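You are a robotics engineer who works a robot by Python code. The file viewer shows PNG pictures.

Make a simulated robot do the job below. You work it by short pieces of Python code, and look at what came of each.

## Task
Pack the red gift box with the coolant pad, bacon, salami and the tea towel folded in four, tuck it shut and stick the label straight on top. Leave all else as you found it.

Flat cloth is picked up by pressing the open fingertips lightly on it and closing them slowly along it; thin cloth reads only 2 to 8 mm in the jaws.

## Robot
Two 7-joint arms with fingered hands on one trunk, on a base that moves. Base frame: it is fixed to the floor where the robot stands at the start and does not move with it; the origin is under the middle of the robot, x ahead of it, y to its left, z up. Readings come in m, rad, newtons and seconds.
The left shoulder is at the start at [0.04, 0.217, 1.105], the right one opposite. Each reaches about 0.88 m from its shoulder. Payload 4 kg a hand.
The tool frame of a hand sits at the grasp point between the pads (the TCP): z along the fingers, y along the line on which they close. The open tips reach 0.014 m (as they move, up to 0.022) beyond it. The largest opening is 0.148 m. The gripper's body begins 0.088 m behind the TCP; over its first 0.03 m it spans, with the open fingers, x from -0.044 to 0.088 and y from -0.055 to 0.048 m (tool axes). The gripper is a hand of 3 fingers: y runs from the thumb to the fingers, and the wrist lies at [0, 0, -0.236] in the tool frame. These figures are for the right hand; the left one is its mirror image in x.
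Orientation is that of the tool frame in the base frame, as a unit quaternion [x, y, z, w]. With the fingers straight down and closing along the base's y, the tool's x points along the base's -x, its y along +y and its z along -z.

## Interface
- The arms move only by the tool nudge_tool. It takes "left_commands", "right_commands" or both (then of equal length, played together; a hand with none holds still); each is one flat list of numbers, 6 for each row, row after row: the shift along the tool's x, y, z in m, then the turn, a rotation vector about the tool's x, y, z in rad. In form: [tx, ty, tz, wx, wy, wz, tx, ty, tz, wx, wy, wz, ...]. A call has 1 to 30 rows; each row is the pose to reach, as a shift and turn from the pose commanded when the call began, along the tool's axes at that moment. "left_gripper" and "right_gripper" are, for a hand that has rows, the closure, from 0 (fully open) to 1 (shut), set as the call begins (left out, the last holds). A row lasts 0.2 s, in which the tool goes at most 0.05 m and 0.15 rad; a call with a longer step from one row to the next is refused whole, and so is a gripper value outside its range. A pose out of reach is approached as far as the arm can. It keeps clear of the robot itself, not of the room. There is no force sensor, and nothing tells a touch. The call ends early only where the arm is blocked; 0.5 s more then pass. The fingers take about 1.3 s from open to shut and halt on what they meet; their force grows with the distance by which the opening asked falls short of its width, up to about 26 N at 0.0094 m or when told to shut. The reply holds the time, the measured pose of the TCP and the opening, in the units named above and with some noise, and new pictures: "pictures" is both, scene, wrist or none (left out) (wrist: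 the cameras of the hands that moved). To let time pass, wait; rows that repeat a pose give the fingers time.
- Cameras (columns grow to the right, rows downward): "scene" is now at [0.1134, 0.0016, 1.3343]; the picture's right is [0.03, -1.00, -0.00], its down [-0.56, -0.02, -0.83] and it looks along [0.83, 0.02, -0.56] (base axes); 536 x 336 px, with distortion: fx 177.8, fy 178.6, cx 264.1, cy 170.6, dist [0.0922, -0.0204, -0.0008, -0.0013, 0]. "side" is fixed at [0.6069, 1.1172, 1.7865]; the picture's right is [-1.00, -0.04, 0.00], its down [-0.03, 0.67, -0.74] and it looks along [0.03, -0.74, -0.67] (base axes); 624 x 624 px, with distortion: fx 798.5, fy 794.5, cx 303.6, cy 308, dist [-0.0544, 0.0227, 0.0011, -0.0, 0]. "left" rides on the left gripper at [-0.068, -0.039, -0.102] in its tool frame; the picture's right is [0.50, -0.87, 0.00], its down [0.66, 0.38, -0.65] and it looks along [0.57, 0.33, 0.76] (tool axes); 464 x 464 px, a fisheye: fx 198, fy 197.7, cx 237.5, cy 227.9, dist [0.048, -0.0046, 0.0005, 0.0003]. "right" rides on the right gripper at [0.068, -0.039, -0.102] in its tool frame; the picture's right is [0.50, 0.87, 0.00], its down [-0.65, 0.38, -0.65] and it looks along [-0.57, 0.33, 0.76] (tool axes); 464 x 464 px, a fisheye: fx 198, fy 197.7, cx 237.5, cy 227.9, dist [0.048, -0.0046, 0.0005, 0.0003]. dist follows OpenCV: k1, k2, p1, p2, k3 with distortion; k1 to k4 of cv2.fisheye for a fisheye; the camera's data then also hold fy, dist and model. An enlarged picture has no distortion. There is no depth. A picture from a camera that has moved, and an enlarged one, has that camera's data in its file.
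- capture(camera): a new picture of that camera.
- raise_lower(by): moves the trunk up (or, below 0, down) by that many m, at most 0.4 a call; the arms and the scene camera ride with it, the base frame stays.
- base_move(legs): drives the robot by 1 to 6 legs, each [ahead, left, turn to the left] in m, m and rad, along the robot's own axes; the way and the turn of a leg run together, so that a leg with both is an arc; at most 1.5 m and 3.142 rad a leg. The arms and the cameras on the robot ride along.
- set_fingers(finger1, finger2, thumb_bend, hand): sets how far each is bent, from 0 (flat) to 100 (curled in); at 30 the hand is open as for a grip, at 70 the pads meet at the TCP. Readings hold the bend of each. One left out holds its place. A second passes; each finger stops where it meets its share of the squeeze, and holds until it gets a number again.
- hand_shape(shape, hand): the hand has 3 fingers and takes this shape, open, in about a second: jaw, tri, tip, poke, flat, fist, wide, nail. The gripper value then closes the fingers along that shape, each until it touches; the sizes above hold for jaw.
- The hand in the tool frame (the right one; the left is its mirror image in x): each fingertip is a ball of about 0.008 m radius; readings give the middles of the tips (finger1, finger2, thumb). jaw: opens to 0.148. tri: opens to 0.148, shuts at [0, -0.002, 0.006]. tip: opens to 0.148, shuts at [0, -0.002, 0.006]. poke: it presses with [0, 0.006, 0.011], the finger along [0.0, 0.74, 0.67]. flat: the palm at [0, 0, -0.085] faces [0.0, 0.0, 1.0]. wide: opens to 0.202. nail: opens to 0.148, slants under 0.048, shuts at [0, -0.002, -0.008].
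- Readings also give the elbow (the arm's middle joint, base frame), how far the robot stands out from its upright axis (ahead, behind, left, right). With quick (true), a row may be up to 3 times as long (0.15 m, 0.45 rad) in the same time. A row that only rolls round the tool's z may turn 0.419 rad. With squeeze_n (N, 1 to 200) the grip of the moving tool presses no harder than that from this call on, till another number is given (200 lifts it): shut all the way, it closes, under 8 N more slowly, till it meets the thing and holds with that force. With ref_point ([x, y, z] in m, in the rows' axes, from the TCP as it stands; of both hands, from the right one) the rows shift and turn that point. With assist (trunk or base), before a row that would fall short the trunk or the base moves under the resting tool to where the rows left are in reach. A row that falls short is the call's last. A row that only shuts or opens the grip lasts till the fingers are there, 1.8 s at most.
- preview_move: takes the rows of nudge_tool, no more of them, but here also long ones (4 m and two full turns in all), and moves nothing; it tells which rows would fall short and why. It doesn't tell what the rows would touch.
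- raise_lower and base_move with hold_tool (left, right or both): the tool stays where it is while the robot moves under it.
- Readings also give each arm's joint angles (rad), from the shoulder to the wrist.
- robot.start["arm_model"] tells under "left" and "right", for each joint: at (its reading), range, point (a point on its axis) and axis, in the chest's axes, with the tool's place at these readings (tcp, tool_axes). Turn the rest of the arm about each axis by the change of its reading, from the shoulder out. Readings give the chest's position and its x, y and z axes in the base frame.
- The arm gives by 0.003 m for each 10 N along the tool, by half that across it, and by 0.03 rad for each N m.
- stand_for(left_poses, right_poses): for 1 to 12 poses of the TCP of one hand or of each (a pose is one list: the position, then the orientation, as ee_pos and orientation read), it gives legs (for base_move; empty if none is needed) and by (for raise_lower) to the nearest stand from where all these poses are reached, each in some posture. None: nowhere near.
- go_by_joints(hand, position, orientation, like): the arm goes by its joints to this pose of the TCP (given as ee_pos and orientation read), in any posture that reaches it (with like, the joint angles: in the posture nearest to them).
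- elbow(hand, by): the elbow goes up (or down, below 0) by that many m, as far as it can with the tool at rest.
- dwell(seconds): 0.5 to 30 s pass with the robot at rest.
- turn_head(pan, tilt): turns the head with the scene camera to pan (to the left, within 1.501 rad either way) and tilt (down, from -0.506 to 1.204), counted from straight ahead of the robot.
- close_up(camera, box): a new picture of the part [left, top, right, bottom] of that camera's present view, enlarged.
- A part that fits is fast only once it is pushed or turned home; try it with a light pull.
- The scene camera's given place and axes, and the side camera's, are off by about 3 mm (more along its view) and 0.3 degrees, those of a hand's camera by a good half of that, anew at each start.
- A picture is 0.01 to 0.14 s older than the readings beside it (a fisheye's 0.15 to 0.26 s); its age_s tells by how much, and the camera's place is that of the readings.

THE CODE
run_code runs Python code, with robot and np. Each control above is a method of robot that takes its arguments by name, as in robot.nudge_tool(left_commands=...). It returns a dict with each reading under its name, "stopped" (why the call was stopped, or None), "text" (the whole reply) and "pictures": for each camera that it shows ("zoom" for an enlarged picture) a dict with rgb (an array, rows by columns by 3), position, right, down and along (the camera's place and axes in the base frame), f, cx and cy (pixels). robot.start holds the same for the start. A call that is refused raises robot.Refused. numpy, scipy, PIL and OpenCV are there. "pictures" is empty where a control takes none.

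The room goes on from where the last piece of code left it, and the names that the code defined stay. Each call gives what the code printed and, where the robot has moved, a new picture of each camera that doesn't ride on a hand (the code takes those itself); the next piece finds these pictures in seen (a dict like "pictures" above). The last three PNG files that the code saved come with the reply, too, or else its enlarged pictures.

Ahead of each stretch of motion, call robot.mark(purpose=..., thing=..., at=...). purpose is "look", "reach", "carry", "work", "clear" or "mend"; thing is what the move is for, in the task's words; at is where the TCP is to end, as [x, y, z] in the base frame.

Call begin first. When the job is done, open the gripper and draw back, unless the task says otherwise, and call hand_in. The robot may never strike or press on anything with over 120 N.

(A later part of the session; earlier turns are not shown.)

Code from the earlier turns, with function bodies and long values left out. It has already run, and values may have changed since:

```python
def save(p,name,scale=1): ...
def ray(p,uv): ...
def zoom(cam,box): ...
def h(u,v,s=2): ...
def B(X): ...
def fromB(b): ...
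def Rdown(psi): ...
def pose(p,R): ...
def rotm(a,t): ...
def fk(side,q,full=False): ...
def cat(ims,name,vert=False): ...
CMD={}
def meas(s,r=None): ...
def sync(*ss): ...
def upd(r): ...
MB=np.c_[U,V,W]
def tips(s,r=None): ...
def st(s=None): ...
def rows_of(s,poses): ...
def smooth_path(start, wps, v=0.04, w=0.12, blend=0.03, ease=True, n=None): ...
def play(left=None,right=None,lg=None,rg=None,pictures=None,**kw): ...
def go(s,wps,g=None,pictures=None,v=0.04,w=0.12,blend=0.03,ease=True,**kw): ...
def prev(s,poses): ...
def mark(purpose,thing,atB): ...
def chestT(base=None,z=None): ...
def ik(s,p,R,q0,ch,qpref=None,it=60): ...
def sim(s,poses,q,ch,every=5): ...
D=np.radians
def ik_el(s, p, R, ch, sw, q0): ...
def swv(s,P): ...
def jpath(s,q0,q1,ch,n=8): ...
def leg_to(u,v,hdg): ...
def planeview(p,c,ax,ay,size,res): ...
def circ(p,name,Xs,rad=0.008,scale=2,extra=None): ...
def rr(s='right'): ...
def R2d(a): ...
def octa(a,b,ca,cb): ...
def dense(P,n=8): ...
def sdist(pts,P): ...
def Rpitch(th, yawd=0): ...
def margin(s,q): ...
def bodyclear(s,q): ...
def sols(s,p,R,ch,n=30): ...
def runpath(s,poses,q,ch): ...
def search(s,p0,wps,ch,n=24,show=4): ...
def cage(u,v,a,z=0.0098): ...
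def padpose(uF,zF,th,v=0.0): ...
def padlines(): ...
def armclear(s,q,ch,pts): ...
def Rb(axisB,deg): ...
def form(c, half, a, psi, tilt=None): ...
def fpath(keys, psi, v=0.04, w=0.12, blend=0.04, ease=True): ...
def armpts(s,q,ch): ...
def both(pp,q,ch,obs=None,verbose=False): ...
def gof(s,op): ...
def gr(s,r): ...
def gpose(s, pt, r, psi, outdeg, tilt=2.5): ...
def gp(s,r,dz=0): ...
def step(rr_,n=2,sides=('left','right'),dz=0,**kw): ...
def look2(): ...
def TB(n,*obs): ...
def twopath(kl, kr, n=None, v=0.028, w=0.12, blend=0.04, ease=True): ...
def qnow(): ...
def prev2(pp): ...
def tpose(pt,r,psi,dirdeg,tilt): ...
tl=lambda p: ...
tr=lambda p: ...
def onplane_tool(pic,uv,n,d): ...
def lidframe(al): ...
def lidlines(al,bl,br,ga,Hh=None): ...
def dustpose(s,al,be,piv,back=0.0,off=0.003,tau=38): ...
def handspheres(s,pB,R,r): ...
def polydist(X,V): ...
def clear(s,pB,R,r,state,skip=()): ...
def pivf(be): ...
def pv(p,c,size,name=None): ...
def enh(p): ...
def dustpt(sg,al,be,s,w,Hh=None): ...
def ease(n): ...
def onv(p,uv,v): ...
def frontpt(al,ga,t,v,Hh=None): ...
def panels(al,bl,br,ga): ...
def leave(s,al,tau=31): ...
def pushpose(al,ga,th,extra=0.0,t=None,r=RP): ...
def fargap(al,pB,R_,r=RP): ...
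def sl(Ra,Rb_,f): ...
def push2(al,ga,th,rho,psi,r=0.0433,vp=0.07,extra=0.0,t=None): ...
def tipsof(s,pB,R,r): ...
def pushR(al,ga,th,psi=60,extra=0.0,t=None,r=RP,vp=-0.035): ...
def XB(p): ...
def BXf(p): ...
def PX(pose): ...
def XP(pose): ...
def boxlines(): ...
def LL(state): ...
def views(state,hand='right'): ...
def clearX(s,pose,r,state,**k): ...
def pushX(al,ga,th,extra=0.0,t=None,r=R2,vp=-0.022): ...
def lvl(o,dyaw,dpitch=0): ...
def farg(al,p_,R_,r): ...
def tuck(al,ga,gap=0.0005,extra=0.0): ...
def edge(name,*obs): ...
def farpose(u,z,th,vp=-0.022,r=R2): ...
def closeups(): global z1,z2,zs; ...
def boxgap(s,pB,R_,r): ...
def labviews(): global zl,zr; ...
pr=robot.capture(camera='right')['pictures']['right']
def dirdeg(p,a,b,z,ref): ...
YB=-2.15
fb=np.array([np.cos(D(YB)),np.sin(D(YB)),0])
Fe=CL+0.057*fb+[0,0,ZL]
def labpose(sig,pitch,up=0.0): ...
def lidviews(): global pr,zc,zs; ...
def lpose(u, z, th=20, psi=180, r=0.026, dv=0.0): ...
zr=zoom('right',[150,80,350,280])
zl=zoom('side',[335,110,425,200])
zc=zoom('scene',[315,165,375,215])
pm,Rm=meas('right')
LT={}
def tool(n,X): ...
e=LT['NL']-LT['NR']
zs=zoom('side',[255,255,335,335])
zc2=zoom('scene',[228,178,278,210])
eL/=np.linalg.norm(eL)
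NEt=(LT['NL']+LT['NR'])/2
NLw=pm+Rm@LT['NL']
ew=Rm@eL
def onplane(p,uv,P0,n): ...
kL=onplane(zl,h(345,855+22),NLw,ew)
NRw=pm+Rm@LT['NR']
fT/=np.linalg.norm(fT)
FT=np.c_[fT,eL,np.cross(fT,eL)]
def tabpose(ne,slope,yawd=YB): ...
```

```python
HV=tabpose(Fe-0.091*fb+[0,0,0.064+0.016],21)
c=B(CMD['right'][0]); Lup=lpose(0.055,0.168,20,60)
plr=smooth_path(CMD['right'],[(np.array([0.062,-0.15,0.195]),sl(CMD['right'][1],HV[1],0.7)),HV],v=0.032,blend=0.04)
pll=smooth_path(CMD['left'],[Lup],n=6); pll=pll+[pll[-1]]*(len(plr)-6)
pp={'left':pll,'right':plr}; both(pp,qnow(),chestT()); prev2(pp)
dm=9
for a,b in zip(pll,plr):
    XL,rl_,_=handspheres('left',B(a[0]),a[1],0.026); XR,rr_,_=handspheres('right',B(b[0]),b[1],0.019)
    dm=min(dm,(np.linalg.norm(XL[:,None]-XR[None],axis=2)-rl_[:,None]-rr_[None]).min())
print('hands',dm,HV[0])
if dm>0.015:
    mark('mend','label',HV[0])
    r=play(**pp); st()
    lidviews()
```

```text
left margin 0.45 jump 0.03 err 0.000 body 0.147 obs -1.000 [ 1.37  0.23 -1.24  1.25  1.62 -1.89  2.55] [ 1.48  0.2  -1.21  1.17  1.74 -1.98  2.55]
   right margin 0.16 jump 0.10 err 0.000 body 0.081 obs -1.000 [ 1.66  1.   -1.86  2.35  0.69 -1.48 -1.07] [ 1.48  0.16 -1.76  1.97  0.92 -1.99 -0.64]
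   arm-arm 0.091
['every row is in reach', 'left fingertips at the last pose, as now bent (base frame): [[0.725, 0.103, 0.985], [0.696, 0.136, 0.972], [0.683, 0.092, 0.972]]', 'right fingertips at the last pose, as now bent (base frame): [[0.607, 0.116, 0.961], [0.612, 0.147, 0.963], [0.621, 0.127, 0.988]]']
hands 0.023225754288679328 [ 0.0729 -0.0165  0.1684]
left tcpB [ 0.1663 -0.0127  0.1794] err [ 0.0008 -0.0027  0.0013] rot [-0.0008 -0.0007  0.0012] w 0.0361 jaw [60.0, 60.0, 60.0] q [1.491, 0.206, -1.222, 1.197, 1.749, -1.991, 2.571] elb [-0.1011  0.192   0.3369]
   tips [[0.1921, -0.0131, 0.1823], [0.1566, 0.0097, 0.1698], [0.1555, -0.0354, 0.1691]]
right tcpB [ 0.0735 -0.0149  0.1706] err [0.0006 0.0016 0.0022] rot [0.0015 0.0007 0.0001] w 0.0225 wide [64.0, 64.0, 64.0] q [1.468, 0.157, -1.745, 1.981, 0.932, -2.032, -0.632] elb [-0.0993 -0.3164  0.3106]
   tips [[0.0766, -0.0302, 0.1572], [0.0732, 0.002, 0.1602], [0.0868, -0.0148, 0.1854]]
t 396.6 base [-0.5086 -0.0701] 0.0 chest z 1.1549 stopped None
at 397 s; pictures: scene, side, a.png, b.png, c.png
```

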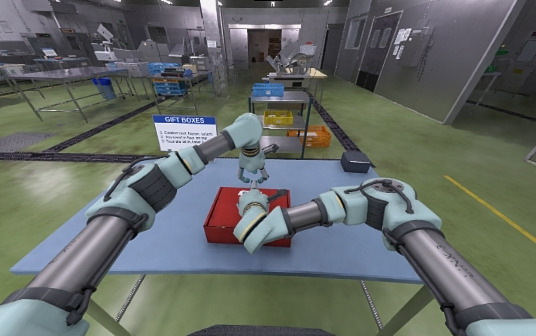

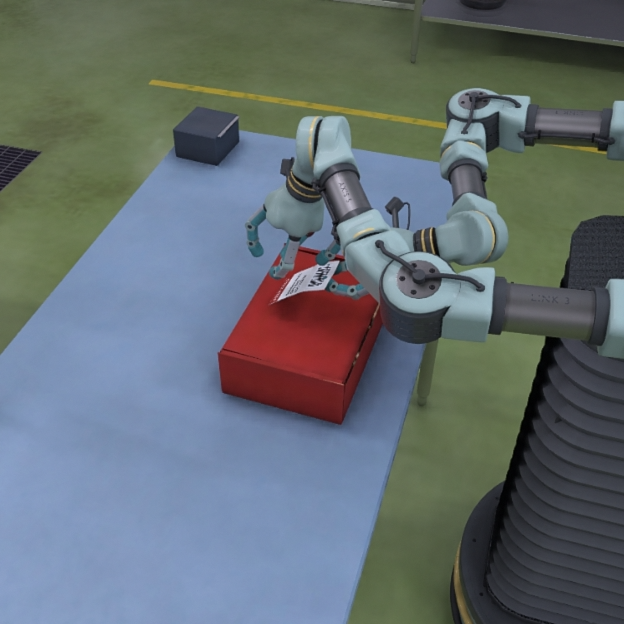

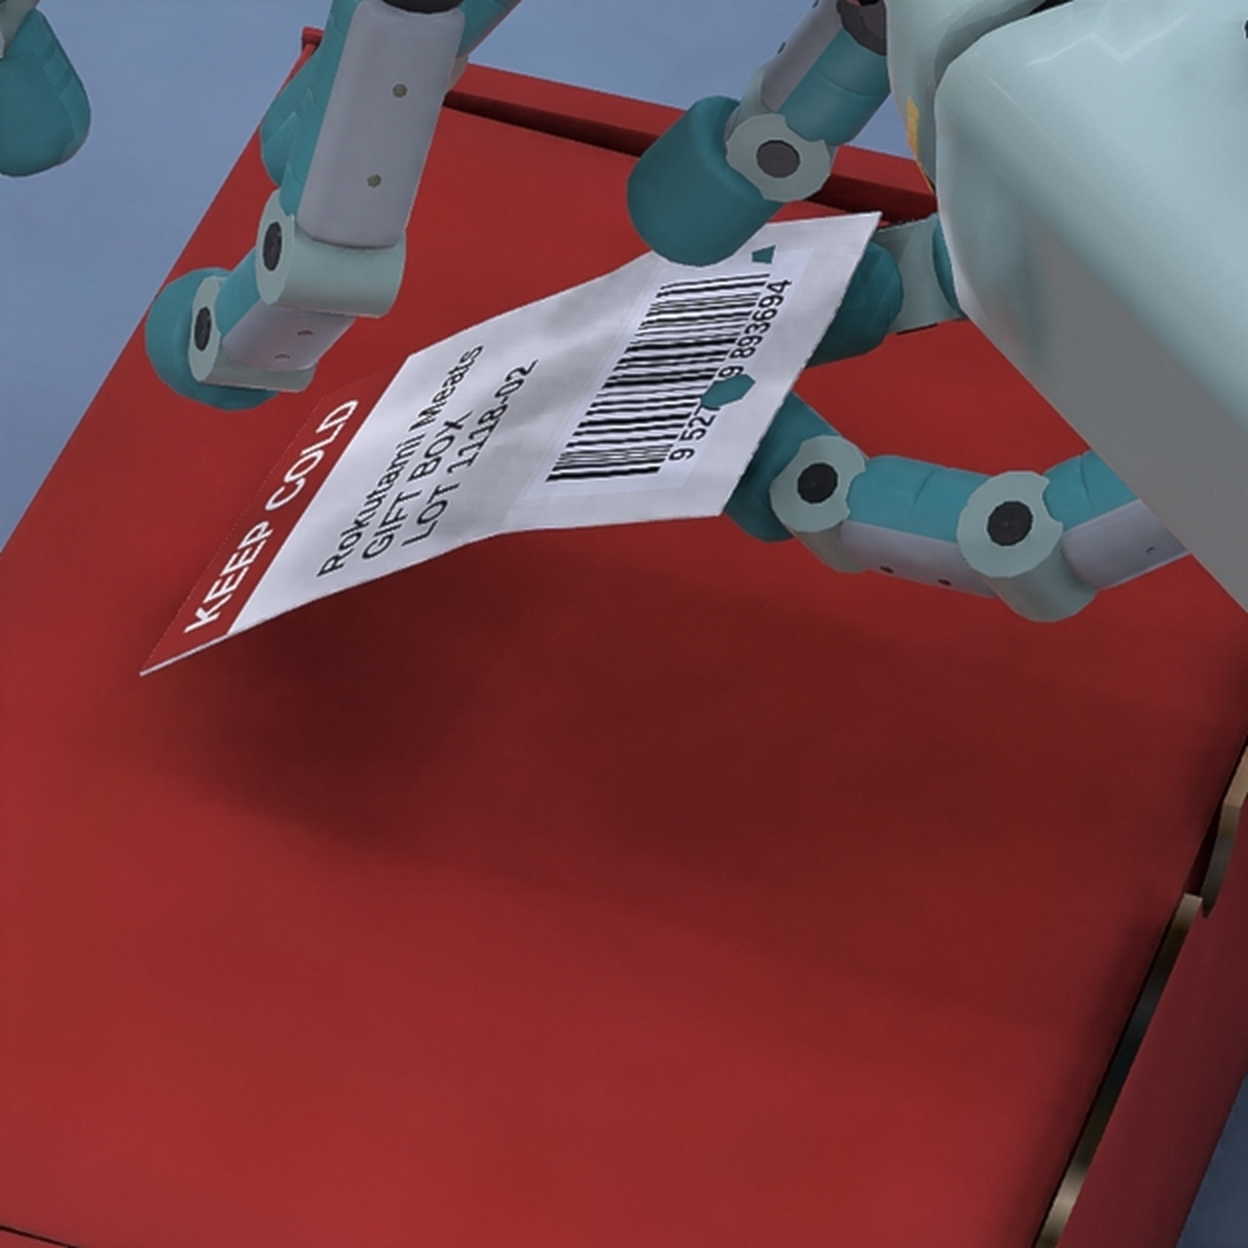

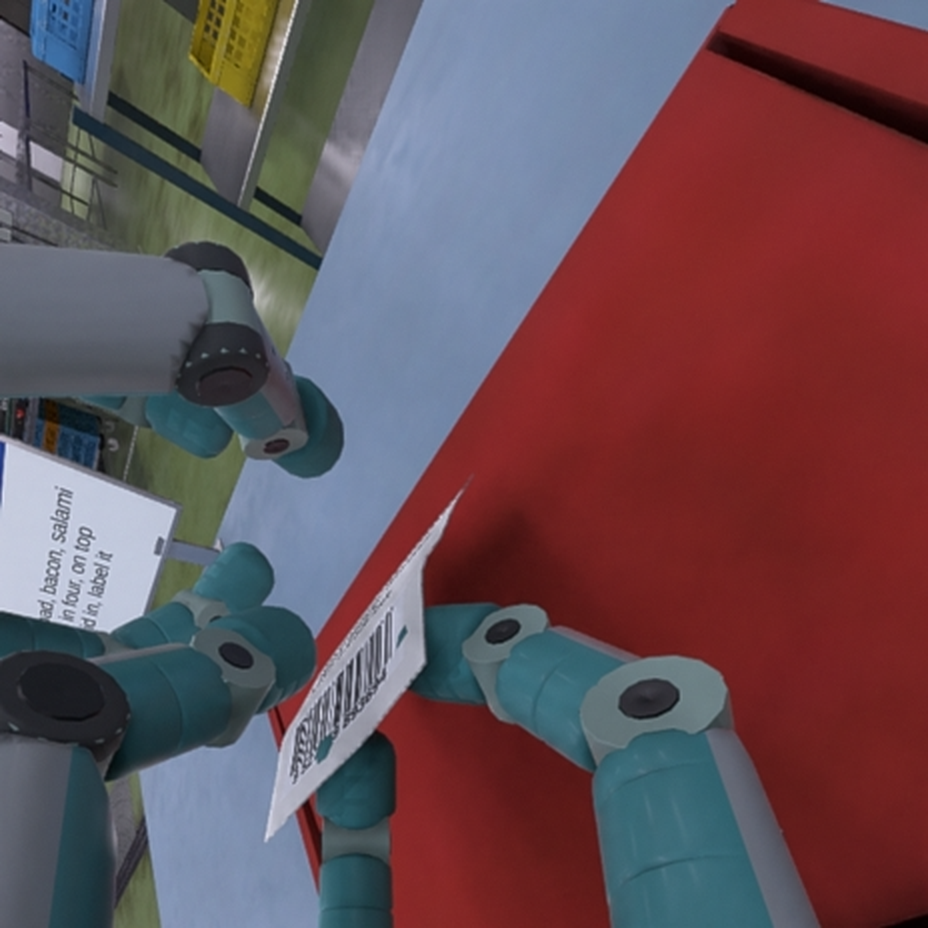

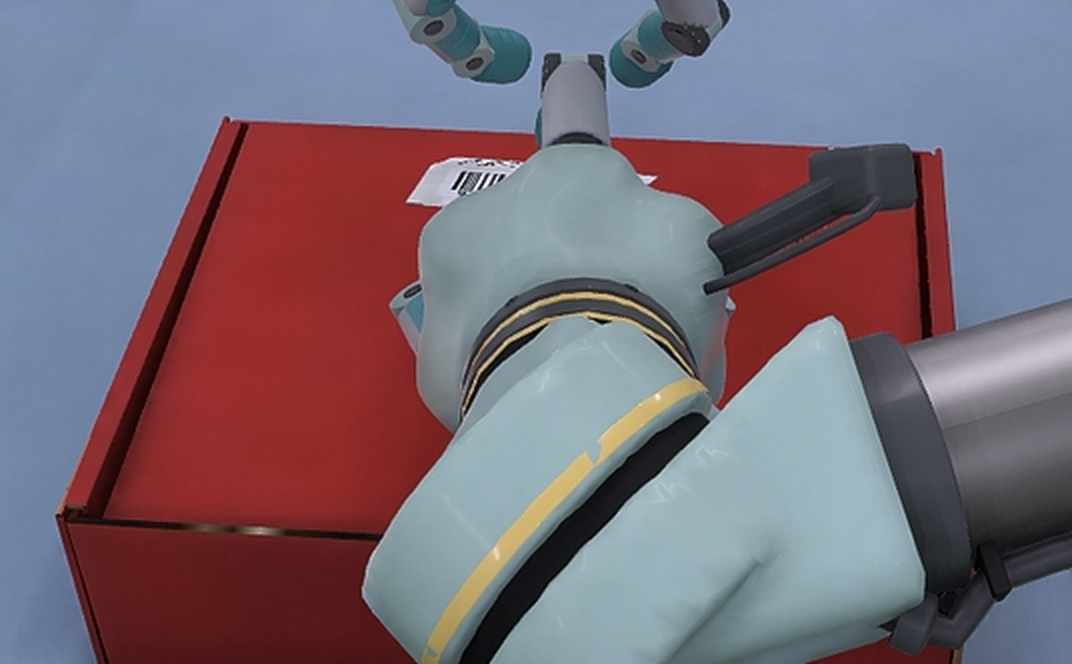

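```python
zl_=zoom('left',[170,170,400,400]); save(zl_,'b.png',2)
a=TB('NL',(pr,h(267,840)),(zs,h(723,515+18))); b=TB('NR',(pr,h(426,664)),(zs,h(880,212+18)))
e=a-b; print('near edge yaw %.2f roll %.2f len %.4f'%(np.degrees(np.arctan2(-e[0],e[1])),np.degrees(np.arctan2(e[2],e[1])),np.linalg.norm(e)),(a+b)/2)
print('FL',onv(zs,h(141,674+18),a[1]-0.0034),'bandL',onv(zs,h(228,635+18),a[1]-0.003))
dirdeg(zs,h(228,635),h(410,356),0.122,'side: band')
dirdeg(zs,h(723,515),h(880,212),0.174,'side: near edge')
```

```text
NL [0.0676 0.0336 0.1706] [0.0006, 0.0006]
NR [ 0.0639 -0.0423  0.1709] [0.0002, 0.0002]
near edge yaw -2.79 roll -0.24 len 0.0760 [ 0.0657 -0.0043  0.1708]
FL [0.1621 0.0302 0.1098] bandL [0.1473 0.0306 0.1223]
side: band [0.1487 0.0263 0.122 ] [ 0.1425 -0.047   0.122 ] -4.86
side: near edge [0.067  0.0339 0.174 ] [ 0.0639 -0.0426  0.174 ] -2.34
at 397 s; pictures: b.png
```

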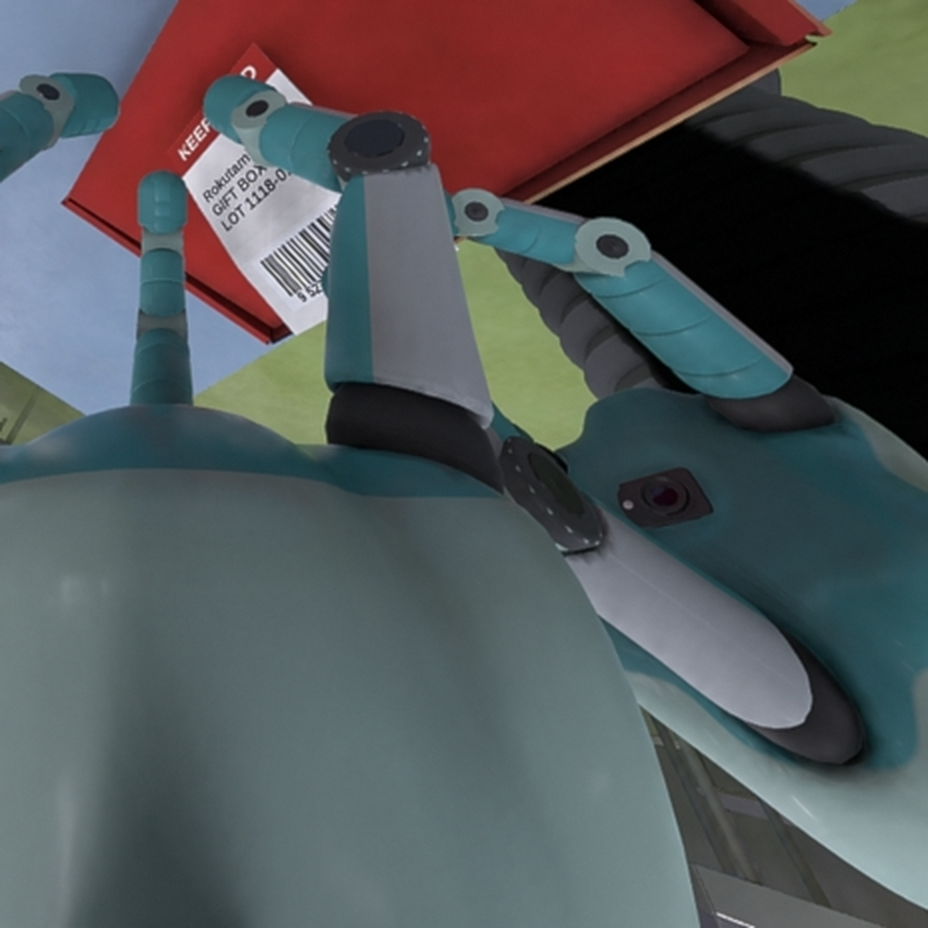

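```python
zl_=zoom('left',[215,195,295,275]); save(zl_,'b.png',2)
zs3=zoom('side',[262,278,312,328]); save(zs3,'a.png',1.6)
```

```text
at 397 s; pictures: b.png, a.png
```

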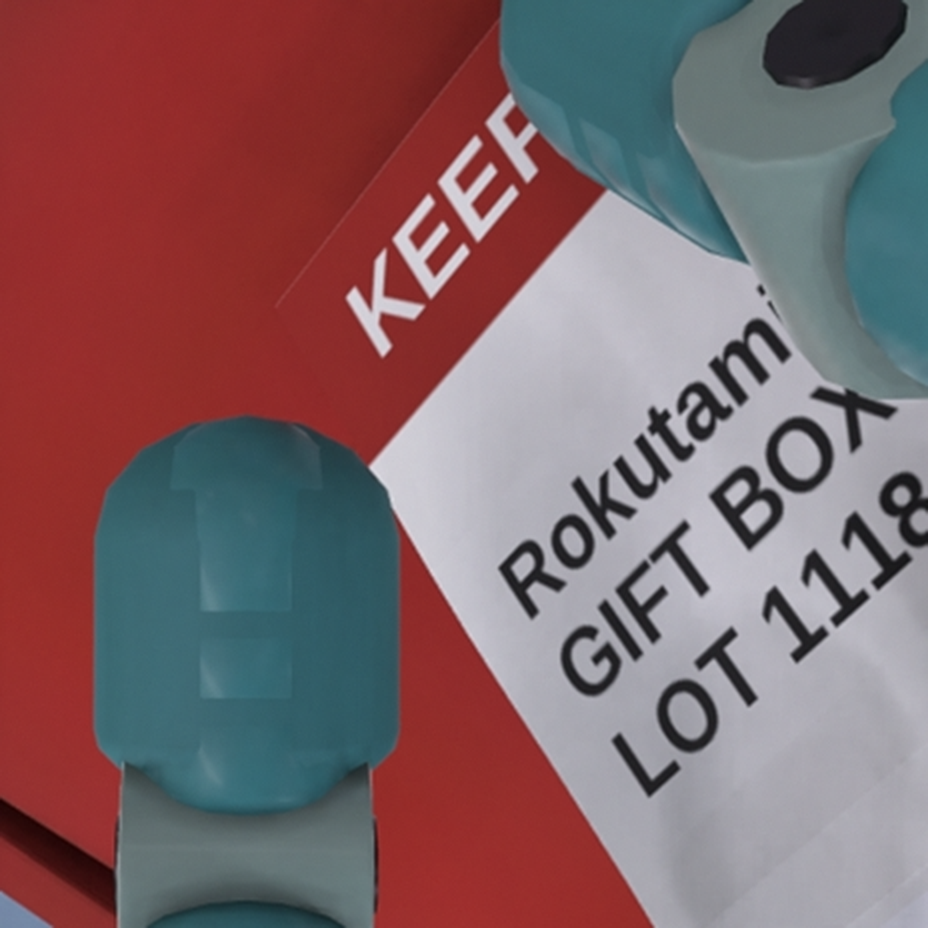

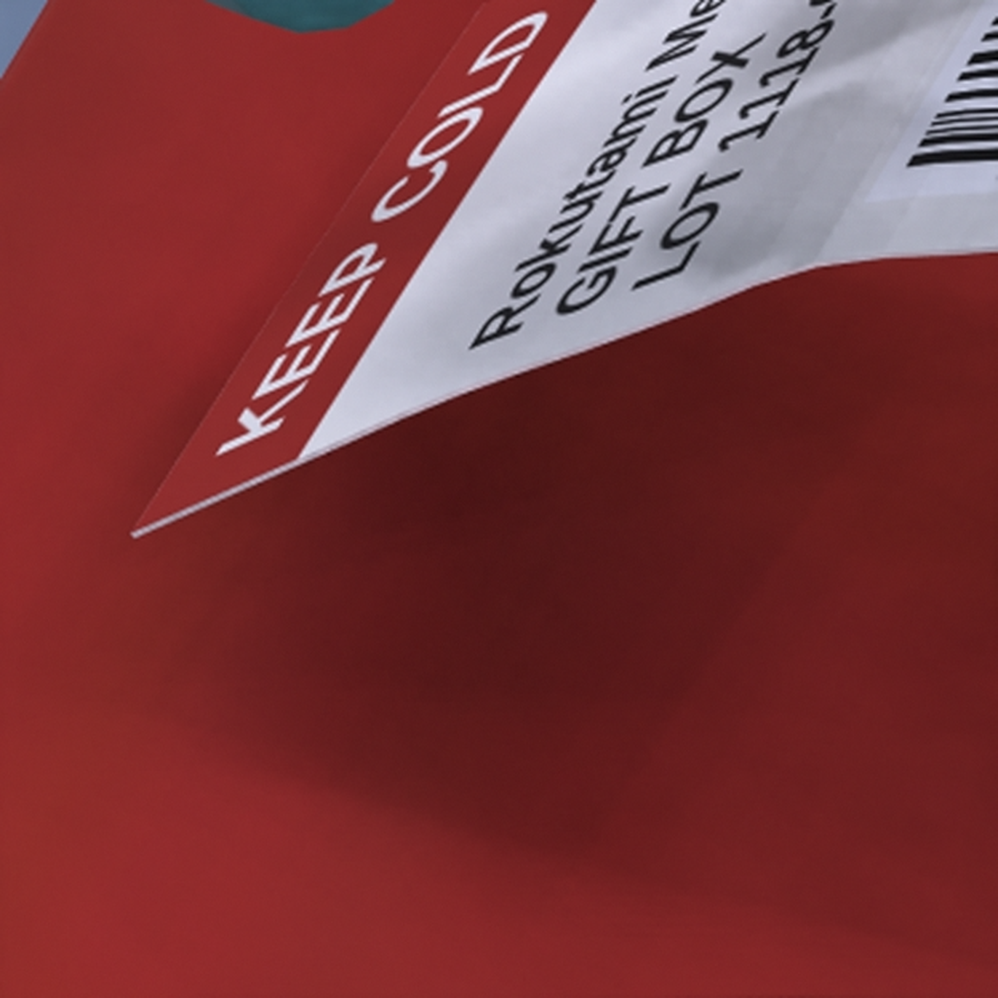

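```python
zl2=zoom('left',[170,170,400,400])
bl=TB('bandL',(zl_,h(370,467)),(zs3,h(298,457+27,1.6))); fl_=TB('FL',(zl_,h(277,307)),(zs3,h(132,534+27,1.6)))
br=TB('bandR',(zl2,h(276,69)),(zs,h(410,356+14))); fr=TB('FR',(zl2,h(254,44)),(zs,h(326,394+14)))
br2=TB('bandR',(pr,h(462,490)),(zs,h(410,356+14))); fr2=TB('FR',(pr,h(471,477)),(zs,h(326,394+14)))
for e in (bl-br,fl_-fr): print('yaw %.2f roll %.2f len %.4f'%(np.degrees(np.arctan2(-e[0],e[1])),np.degrees(np.arctan2(e[2],e[1])),np.linalg.norm(e)))
print('long axis',(fl_+fr)/2-(a+b)/2)
```

```text
bandL [0.1469 0.0332 0.1257] [0.0004, 0.0004]
FL [0.1616 0.0327 0.113 ] [0.0003, 0.0003]
bandR [ 0.1422 -0.0419  0.123 ] [0.0013, 0.0013]
FR [ 0.1564 -0.0427  0.111 ] [0.0008, 0.0008]
bandR [ 0.1419 -0.0458  0.1198] [0.0004, 0.0004]
FR [ 0.1562 -0.0458  0.1076] [0.0009, 0.0009]
yaw -3.59 roll 2.03 len 0.0753
yaw -3.98 roll 1.50 len 0.0756
long axis [ 0.0933 -0.0006 -0.0588]
at 397 s; pictures: 658_zoom.png
```

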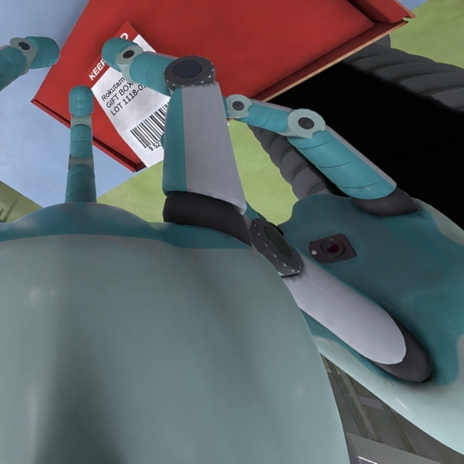

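```python
wl=[tabpose(Fe-du*fb+[0,-0.001,hn],sp,YB+0.3) for du,hn,sp in ((0.093,0.061,21),(0.101,0.048,21.3),(0.106,0.037,21.7),(0.1082,0.028,22))]
for w in wl: print(w[0].round(4),boxgap('right',*w,0.019))
pl=smooth_path(CMD['right'],wl,n=7,blend=0.006)
mark('mend','label',wl[-1][0])
r=play(right=pl); st('right')
lidviews(); zl2=robot.capture(camera='left')['pictures']['left']; save(zl2,'b.png',2)
```

```text
[ 0.071  -0.0174  0.1494] (0.031, 'link', 0.126)
[ 0.063  -0.0171  0.1364] (0.018, 'link', 0.113)
[ 0.058  -0.0169  0.1253] (0.007, 'link', 0.102)
[ 0.0558 -0.0168  0.1163] (-0.002, 'link', 0.093)
right tcpB [ 0.0552 -0.016   0.1163] err [-0.0006  0.0008 -0.    ] rot [ 0.0017  0.0017 -0.0035] w 0.0215 wide [64.0, 64.0, 64.0] q [1.377, 0.148, -1.822, 1.977, 0.84, -2.037, -0.576] elb [-0.1053 -0.3111  0.2762]
   tips [[0.0581, -0.0314, 0.1028], [0.0543, 0.0004, 0.1056], [0.0687, -0.0158, 0.1309]]
t 398.7 base [-0.5086 -0.0701] 0.0 chest z 1.1561 stopped None
at 399 s; pictures: scene, side, a.png, c.png, b.png
```

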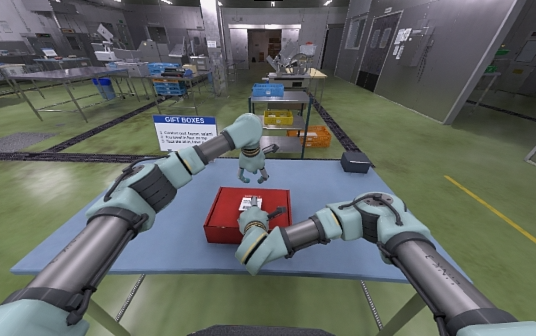

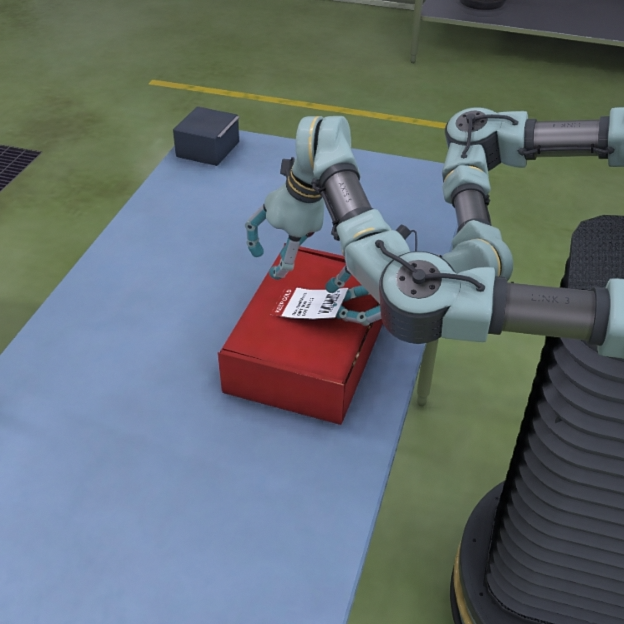

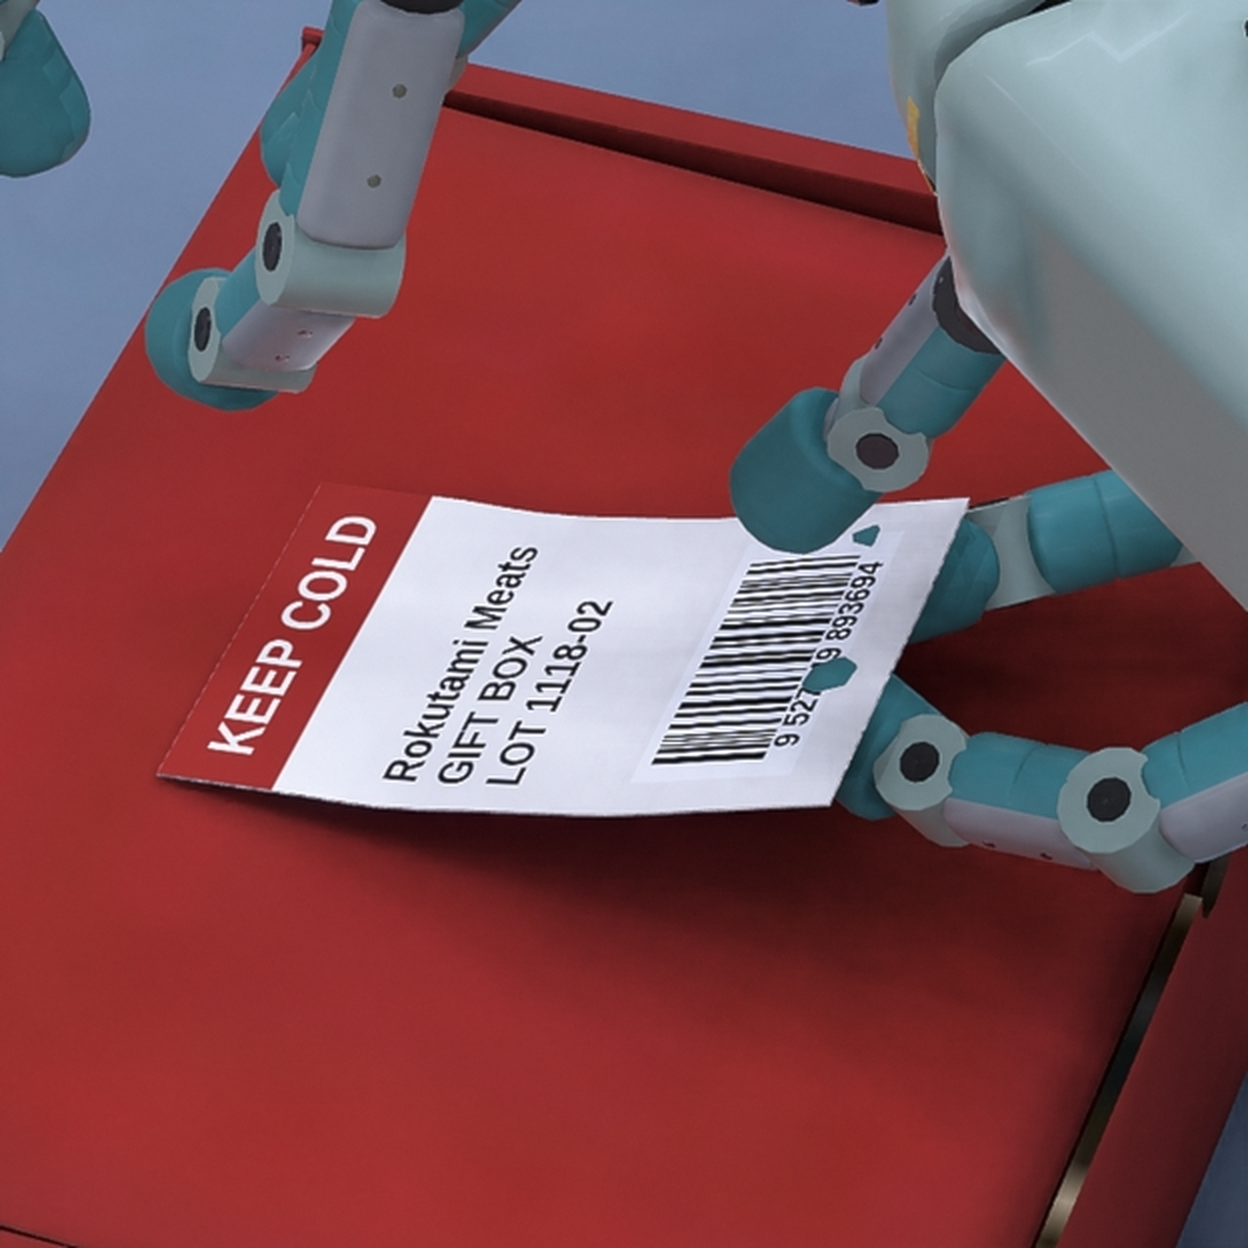

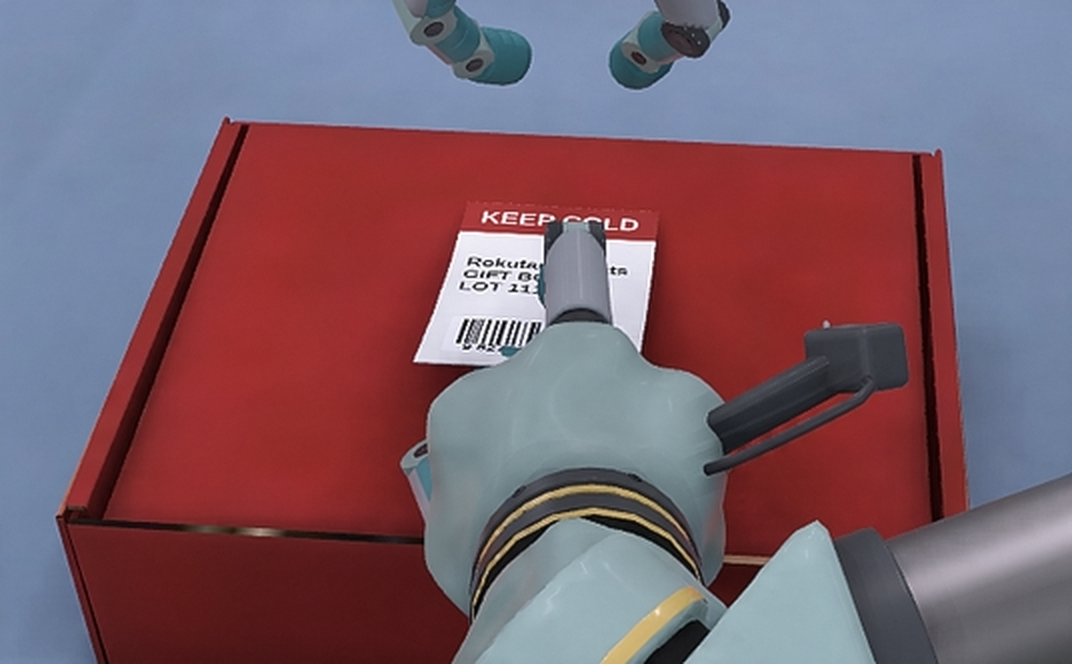

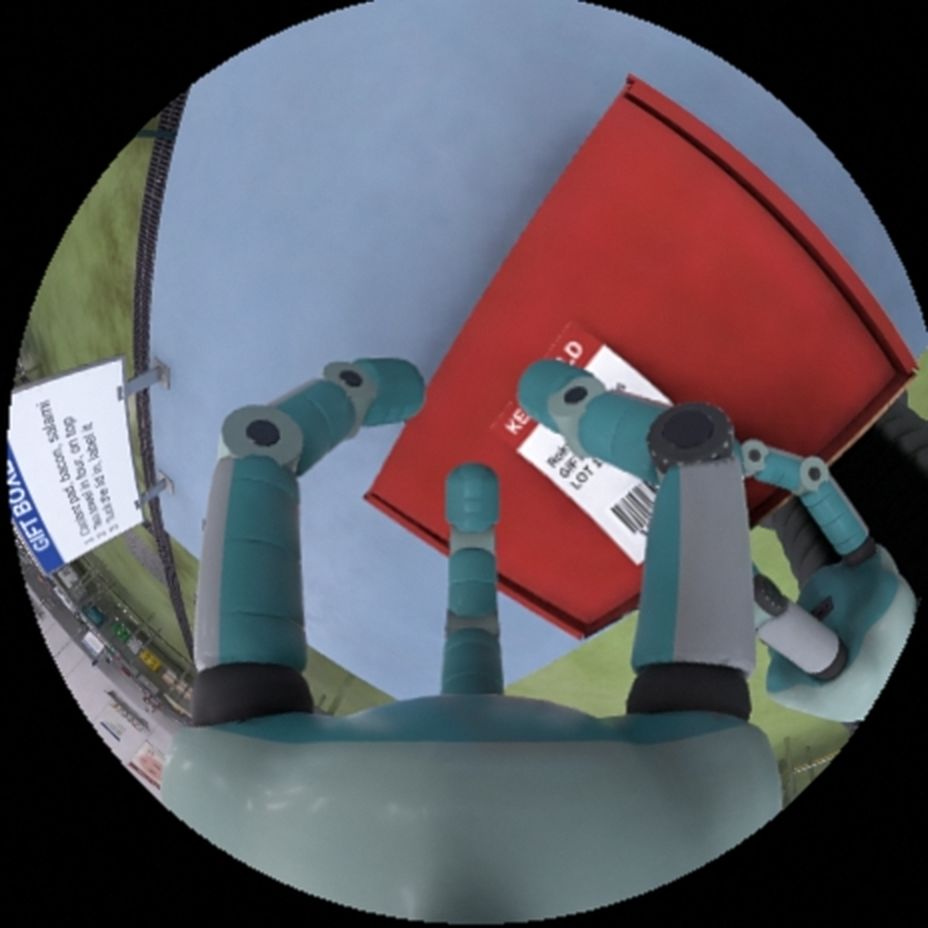

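```python
E2=lpose(0.040,0.108,20,60,dv=0.002); E_=lpose(0.040,0.092,20,60,dv=0.002)
pl=smooth_path(CMD['left'],[E2],n=5)[:-1]+[(fromB(E2[0]*(1-f)+E_[0]*f),E_[1]) for f in (0.15,0.5,0.8,1)]
XR,rr_,_=handspheres('right',B(CMD['right'][0]),CMD['right'][1],0.019)
dm=min((np.linalg.norm(handspheres('left',B(x[0]),x[1],0.026)[0][:,None]-XR[None],axis=2)-handspheres('left',B(x[0]),x[1],0.026)[1][:,None]-rr_[None]).min() for x in pl); print(dm)
mark('work','label',E_[0])
r=play(left=pl); st()
lidviews()
```

```text
0.022595980098119178
left tcpB [ 0.1484 -0.0098  0.109 ] err [-0.002  -0.0024  0.0069] rot [ 0.0035 -0.0048 -0.0017] w 0.036 jaw [60.0, 61.0, 60.0] q [1.36, 0.25, -1.251, 1.304, 1.621, -1.89, 2.585] elb [-0.1109  0.2083  0.2886]
   tips [[0.1743, -0.0101, 0.112], [0.1389, 0.0129, 0.0994], [0.138, -0.0299, 0.1004]]
right tcpB [ 0.0551 -0.0147  0.1181] err [-0.0007  0.0021  0.0018] rot [ 0.0017  0.0017 -0.0035] w 0.0216 wide [64.0, 64.0, 64.0] q [1.377, 0.147, -1.824, 1.972, 0.838, -2.03, -0.579] elb [-0.1053 -0.3111  0.2762]
   tips [[0.058, -0.0301, 0.1046], [0.0551, 0.0023, 0.1092], [0.0686, -0.0145, 0.1327]]
t 400.9 base [-0.5086 -0.0701] 0.0 chest z 1.1557 stopped None
at 401 s; pictures: scene, side, a.png, b.png, c.png
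```

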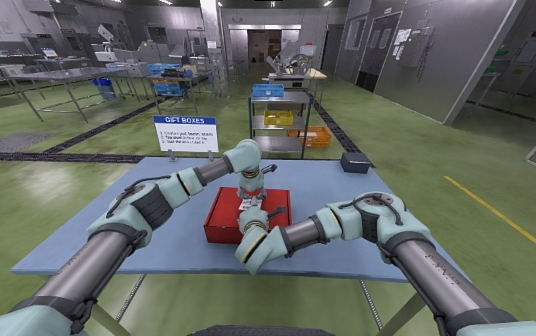

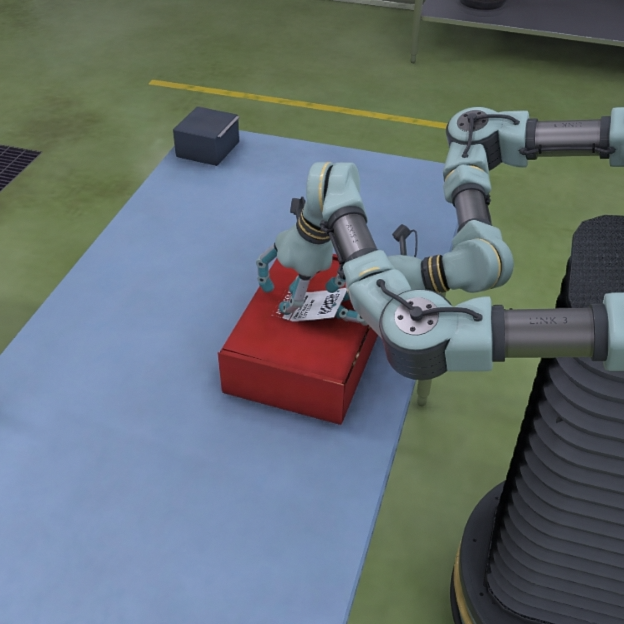

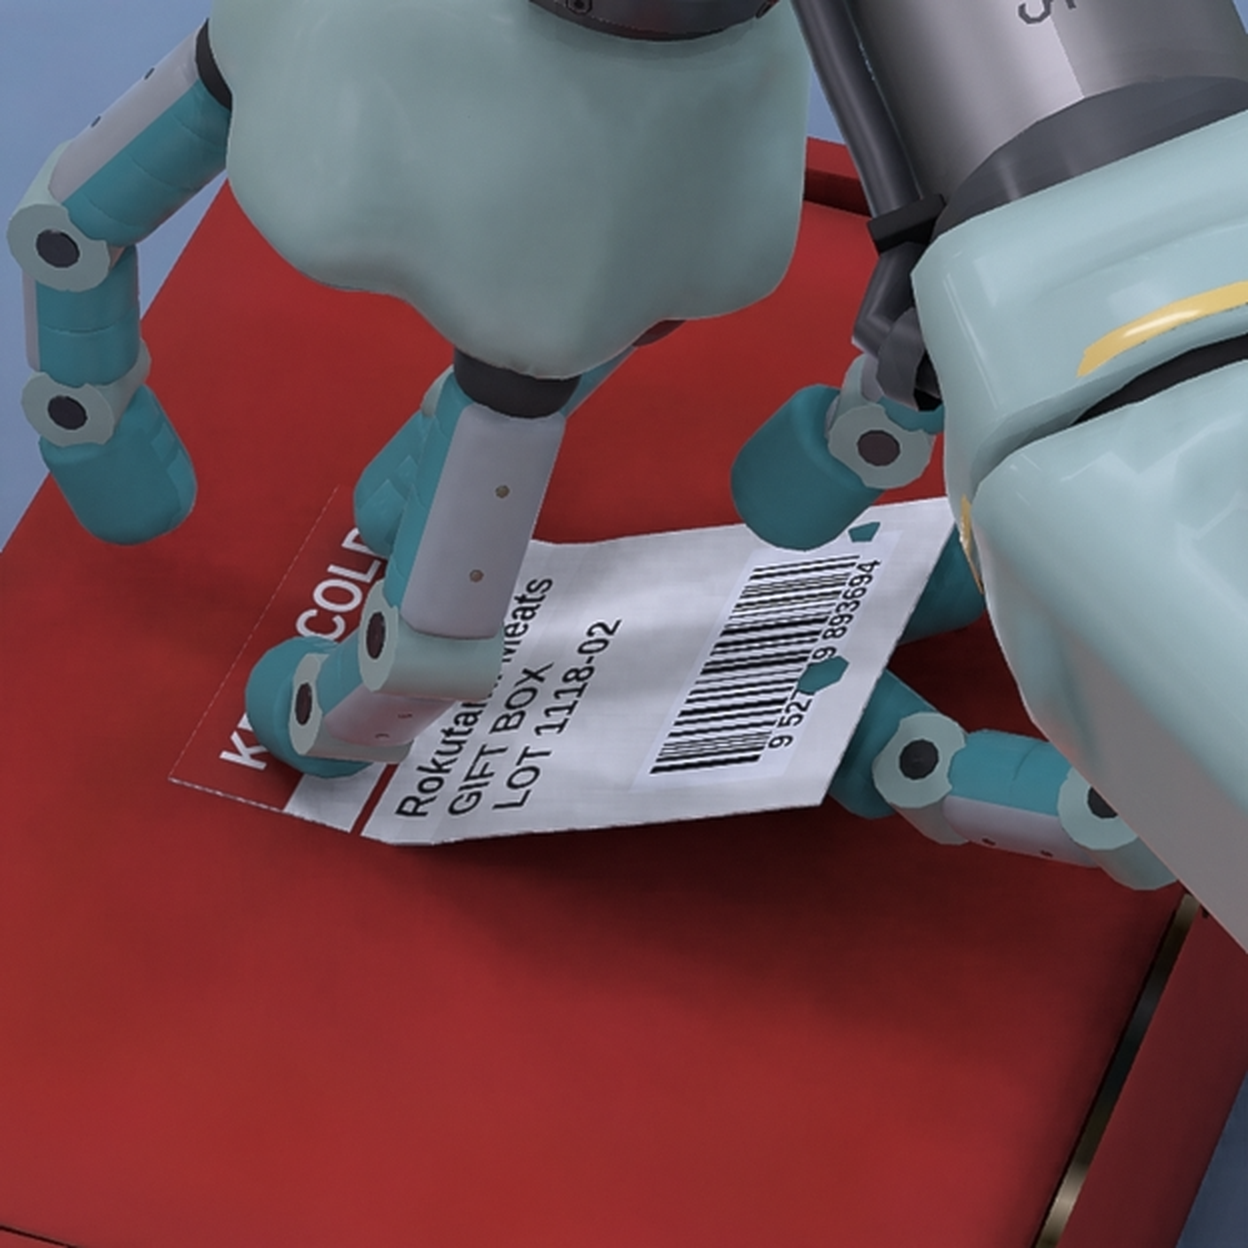

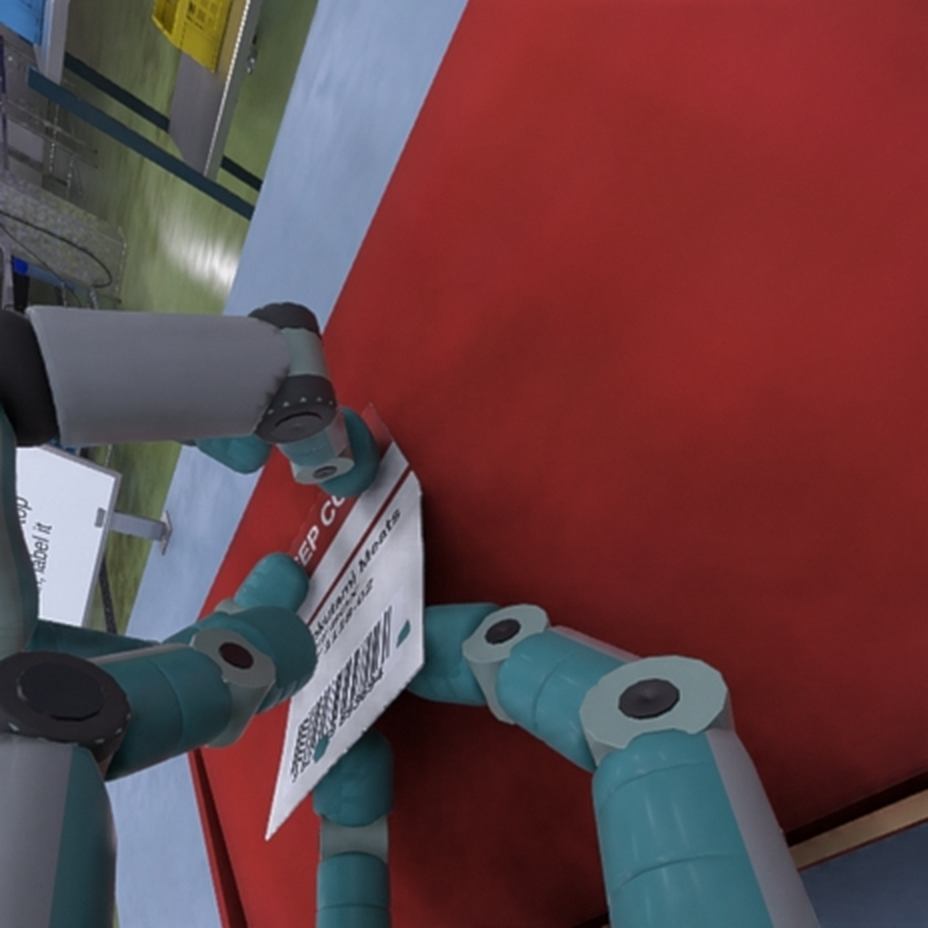

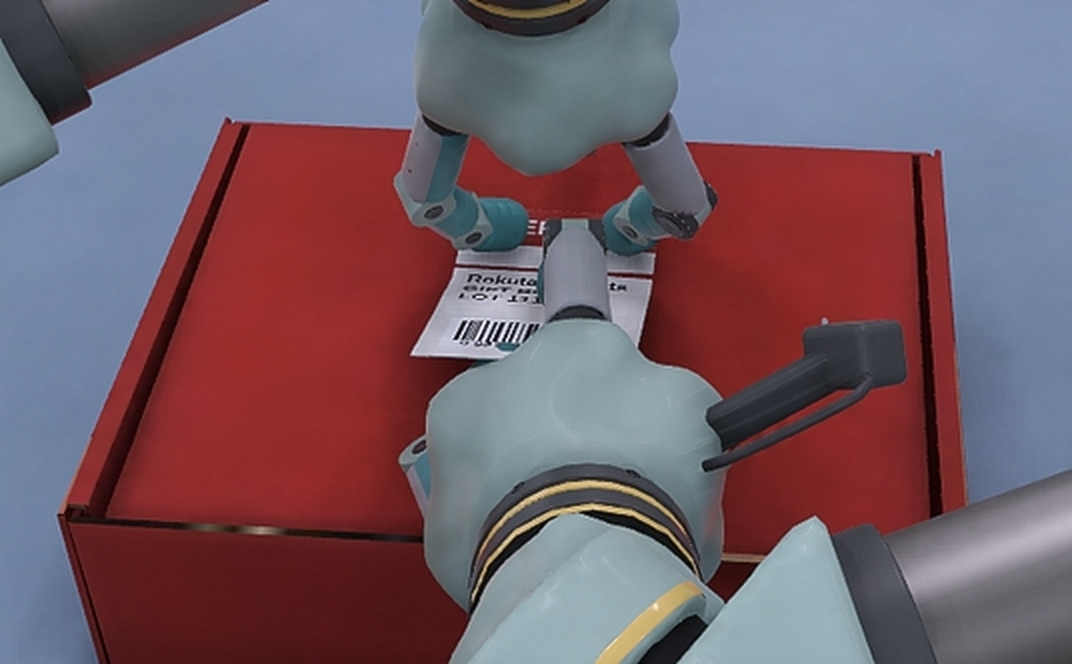

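```python
c=B(CMD['right'][0]); Rc=CMD['right'][1]; piv=c+MB.T@Rc@np.array([-0.016,0.003,0.006])
def peel(back,dp,up=0.0):
    Rr=rotm(np.array([-fb[1],fb[0],0]),D(dp)); return piv+Rr@(c-piv)-back*fb+[0,0,up],MB@Rr@MB.T@Rc
w=peel(0.012,10); print(w[0],(MB.T@w[1])[:,2],boxgap('right',*w,0.019))
pl=smooth_path(CMD['right'],[w],n=6)
mark('clear','label',w[0])
r=play(right=pl); st()
lidviews()
```

```text
[ 0.0445 -0.0164  0.1166] [ 0.8157  0.1232 -0.5652] (-0.001, 'link', 0.094)
left tcpB [ 0.1488 -0.0092  0.1095] err [-0.0016 -0.0019  0.0074] rot [ 0.0065 -0.0038 -0.0002] w 0.0355 jaw [60.0, 61.0, 60.0] q [1.361, 0.251, -1.25, 1.3, 1.621, -1.888, 2.578] elb [-0.1109  0.2083  0.2886]
   tips [[0.1747, -0.0096, 0.1124], [0.1402, 0.014, 0.0995], [0.1384, -0.0303, 0.0993]]
right tcpB [ 0.0431 -0.015   0.1169] err [-0.0014  0.0014  0.0003] rot [0.0059 0.0005 0.0014] w 0.0221 wide [64.0, 64.0, 64.0] q [1.417, 0.161, -1.749, 1.991, 1.03, -1.974, -0.628] elb [-0.1049 -0.313   0.2895]
   tips [[0.0437, -0.0302, 0.103], [0.0409, 0.0014, 0.1064], [0.059, -0.015, 0.129]]
t 403.4 base [-0.5086 -0.0701] 0.0 chest z 1.1556 stopped None
at 403 s; pictures: scene, side, a.png, b.png, c.png
```

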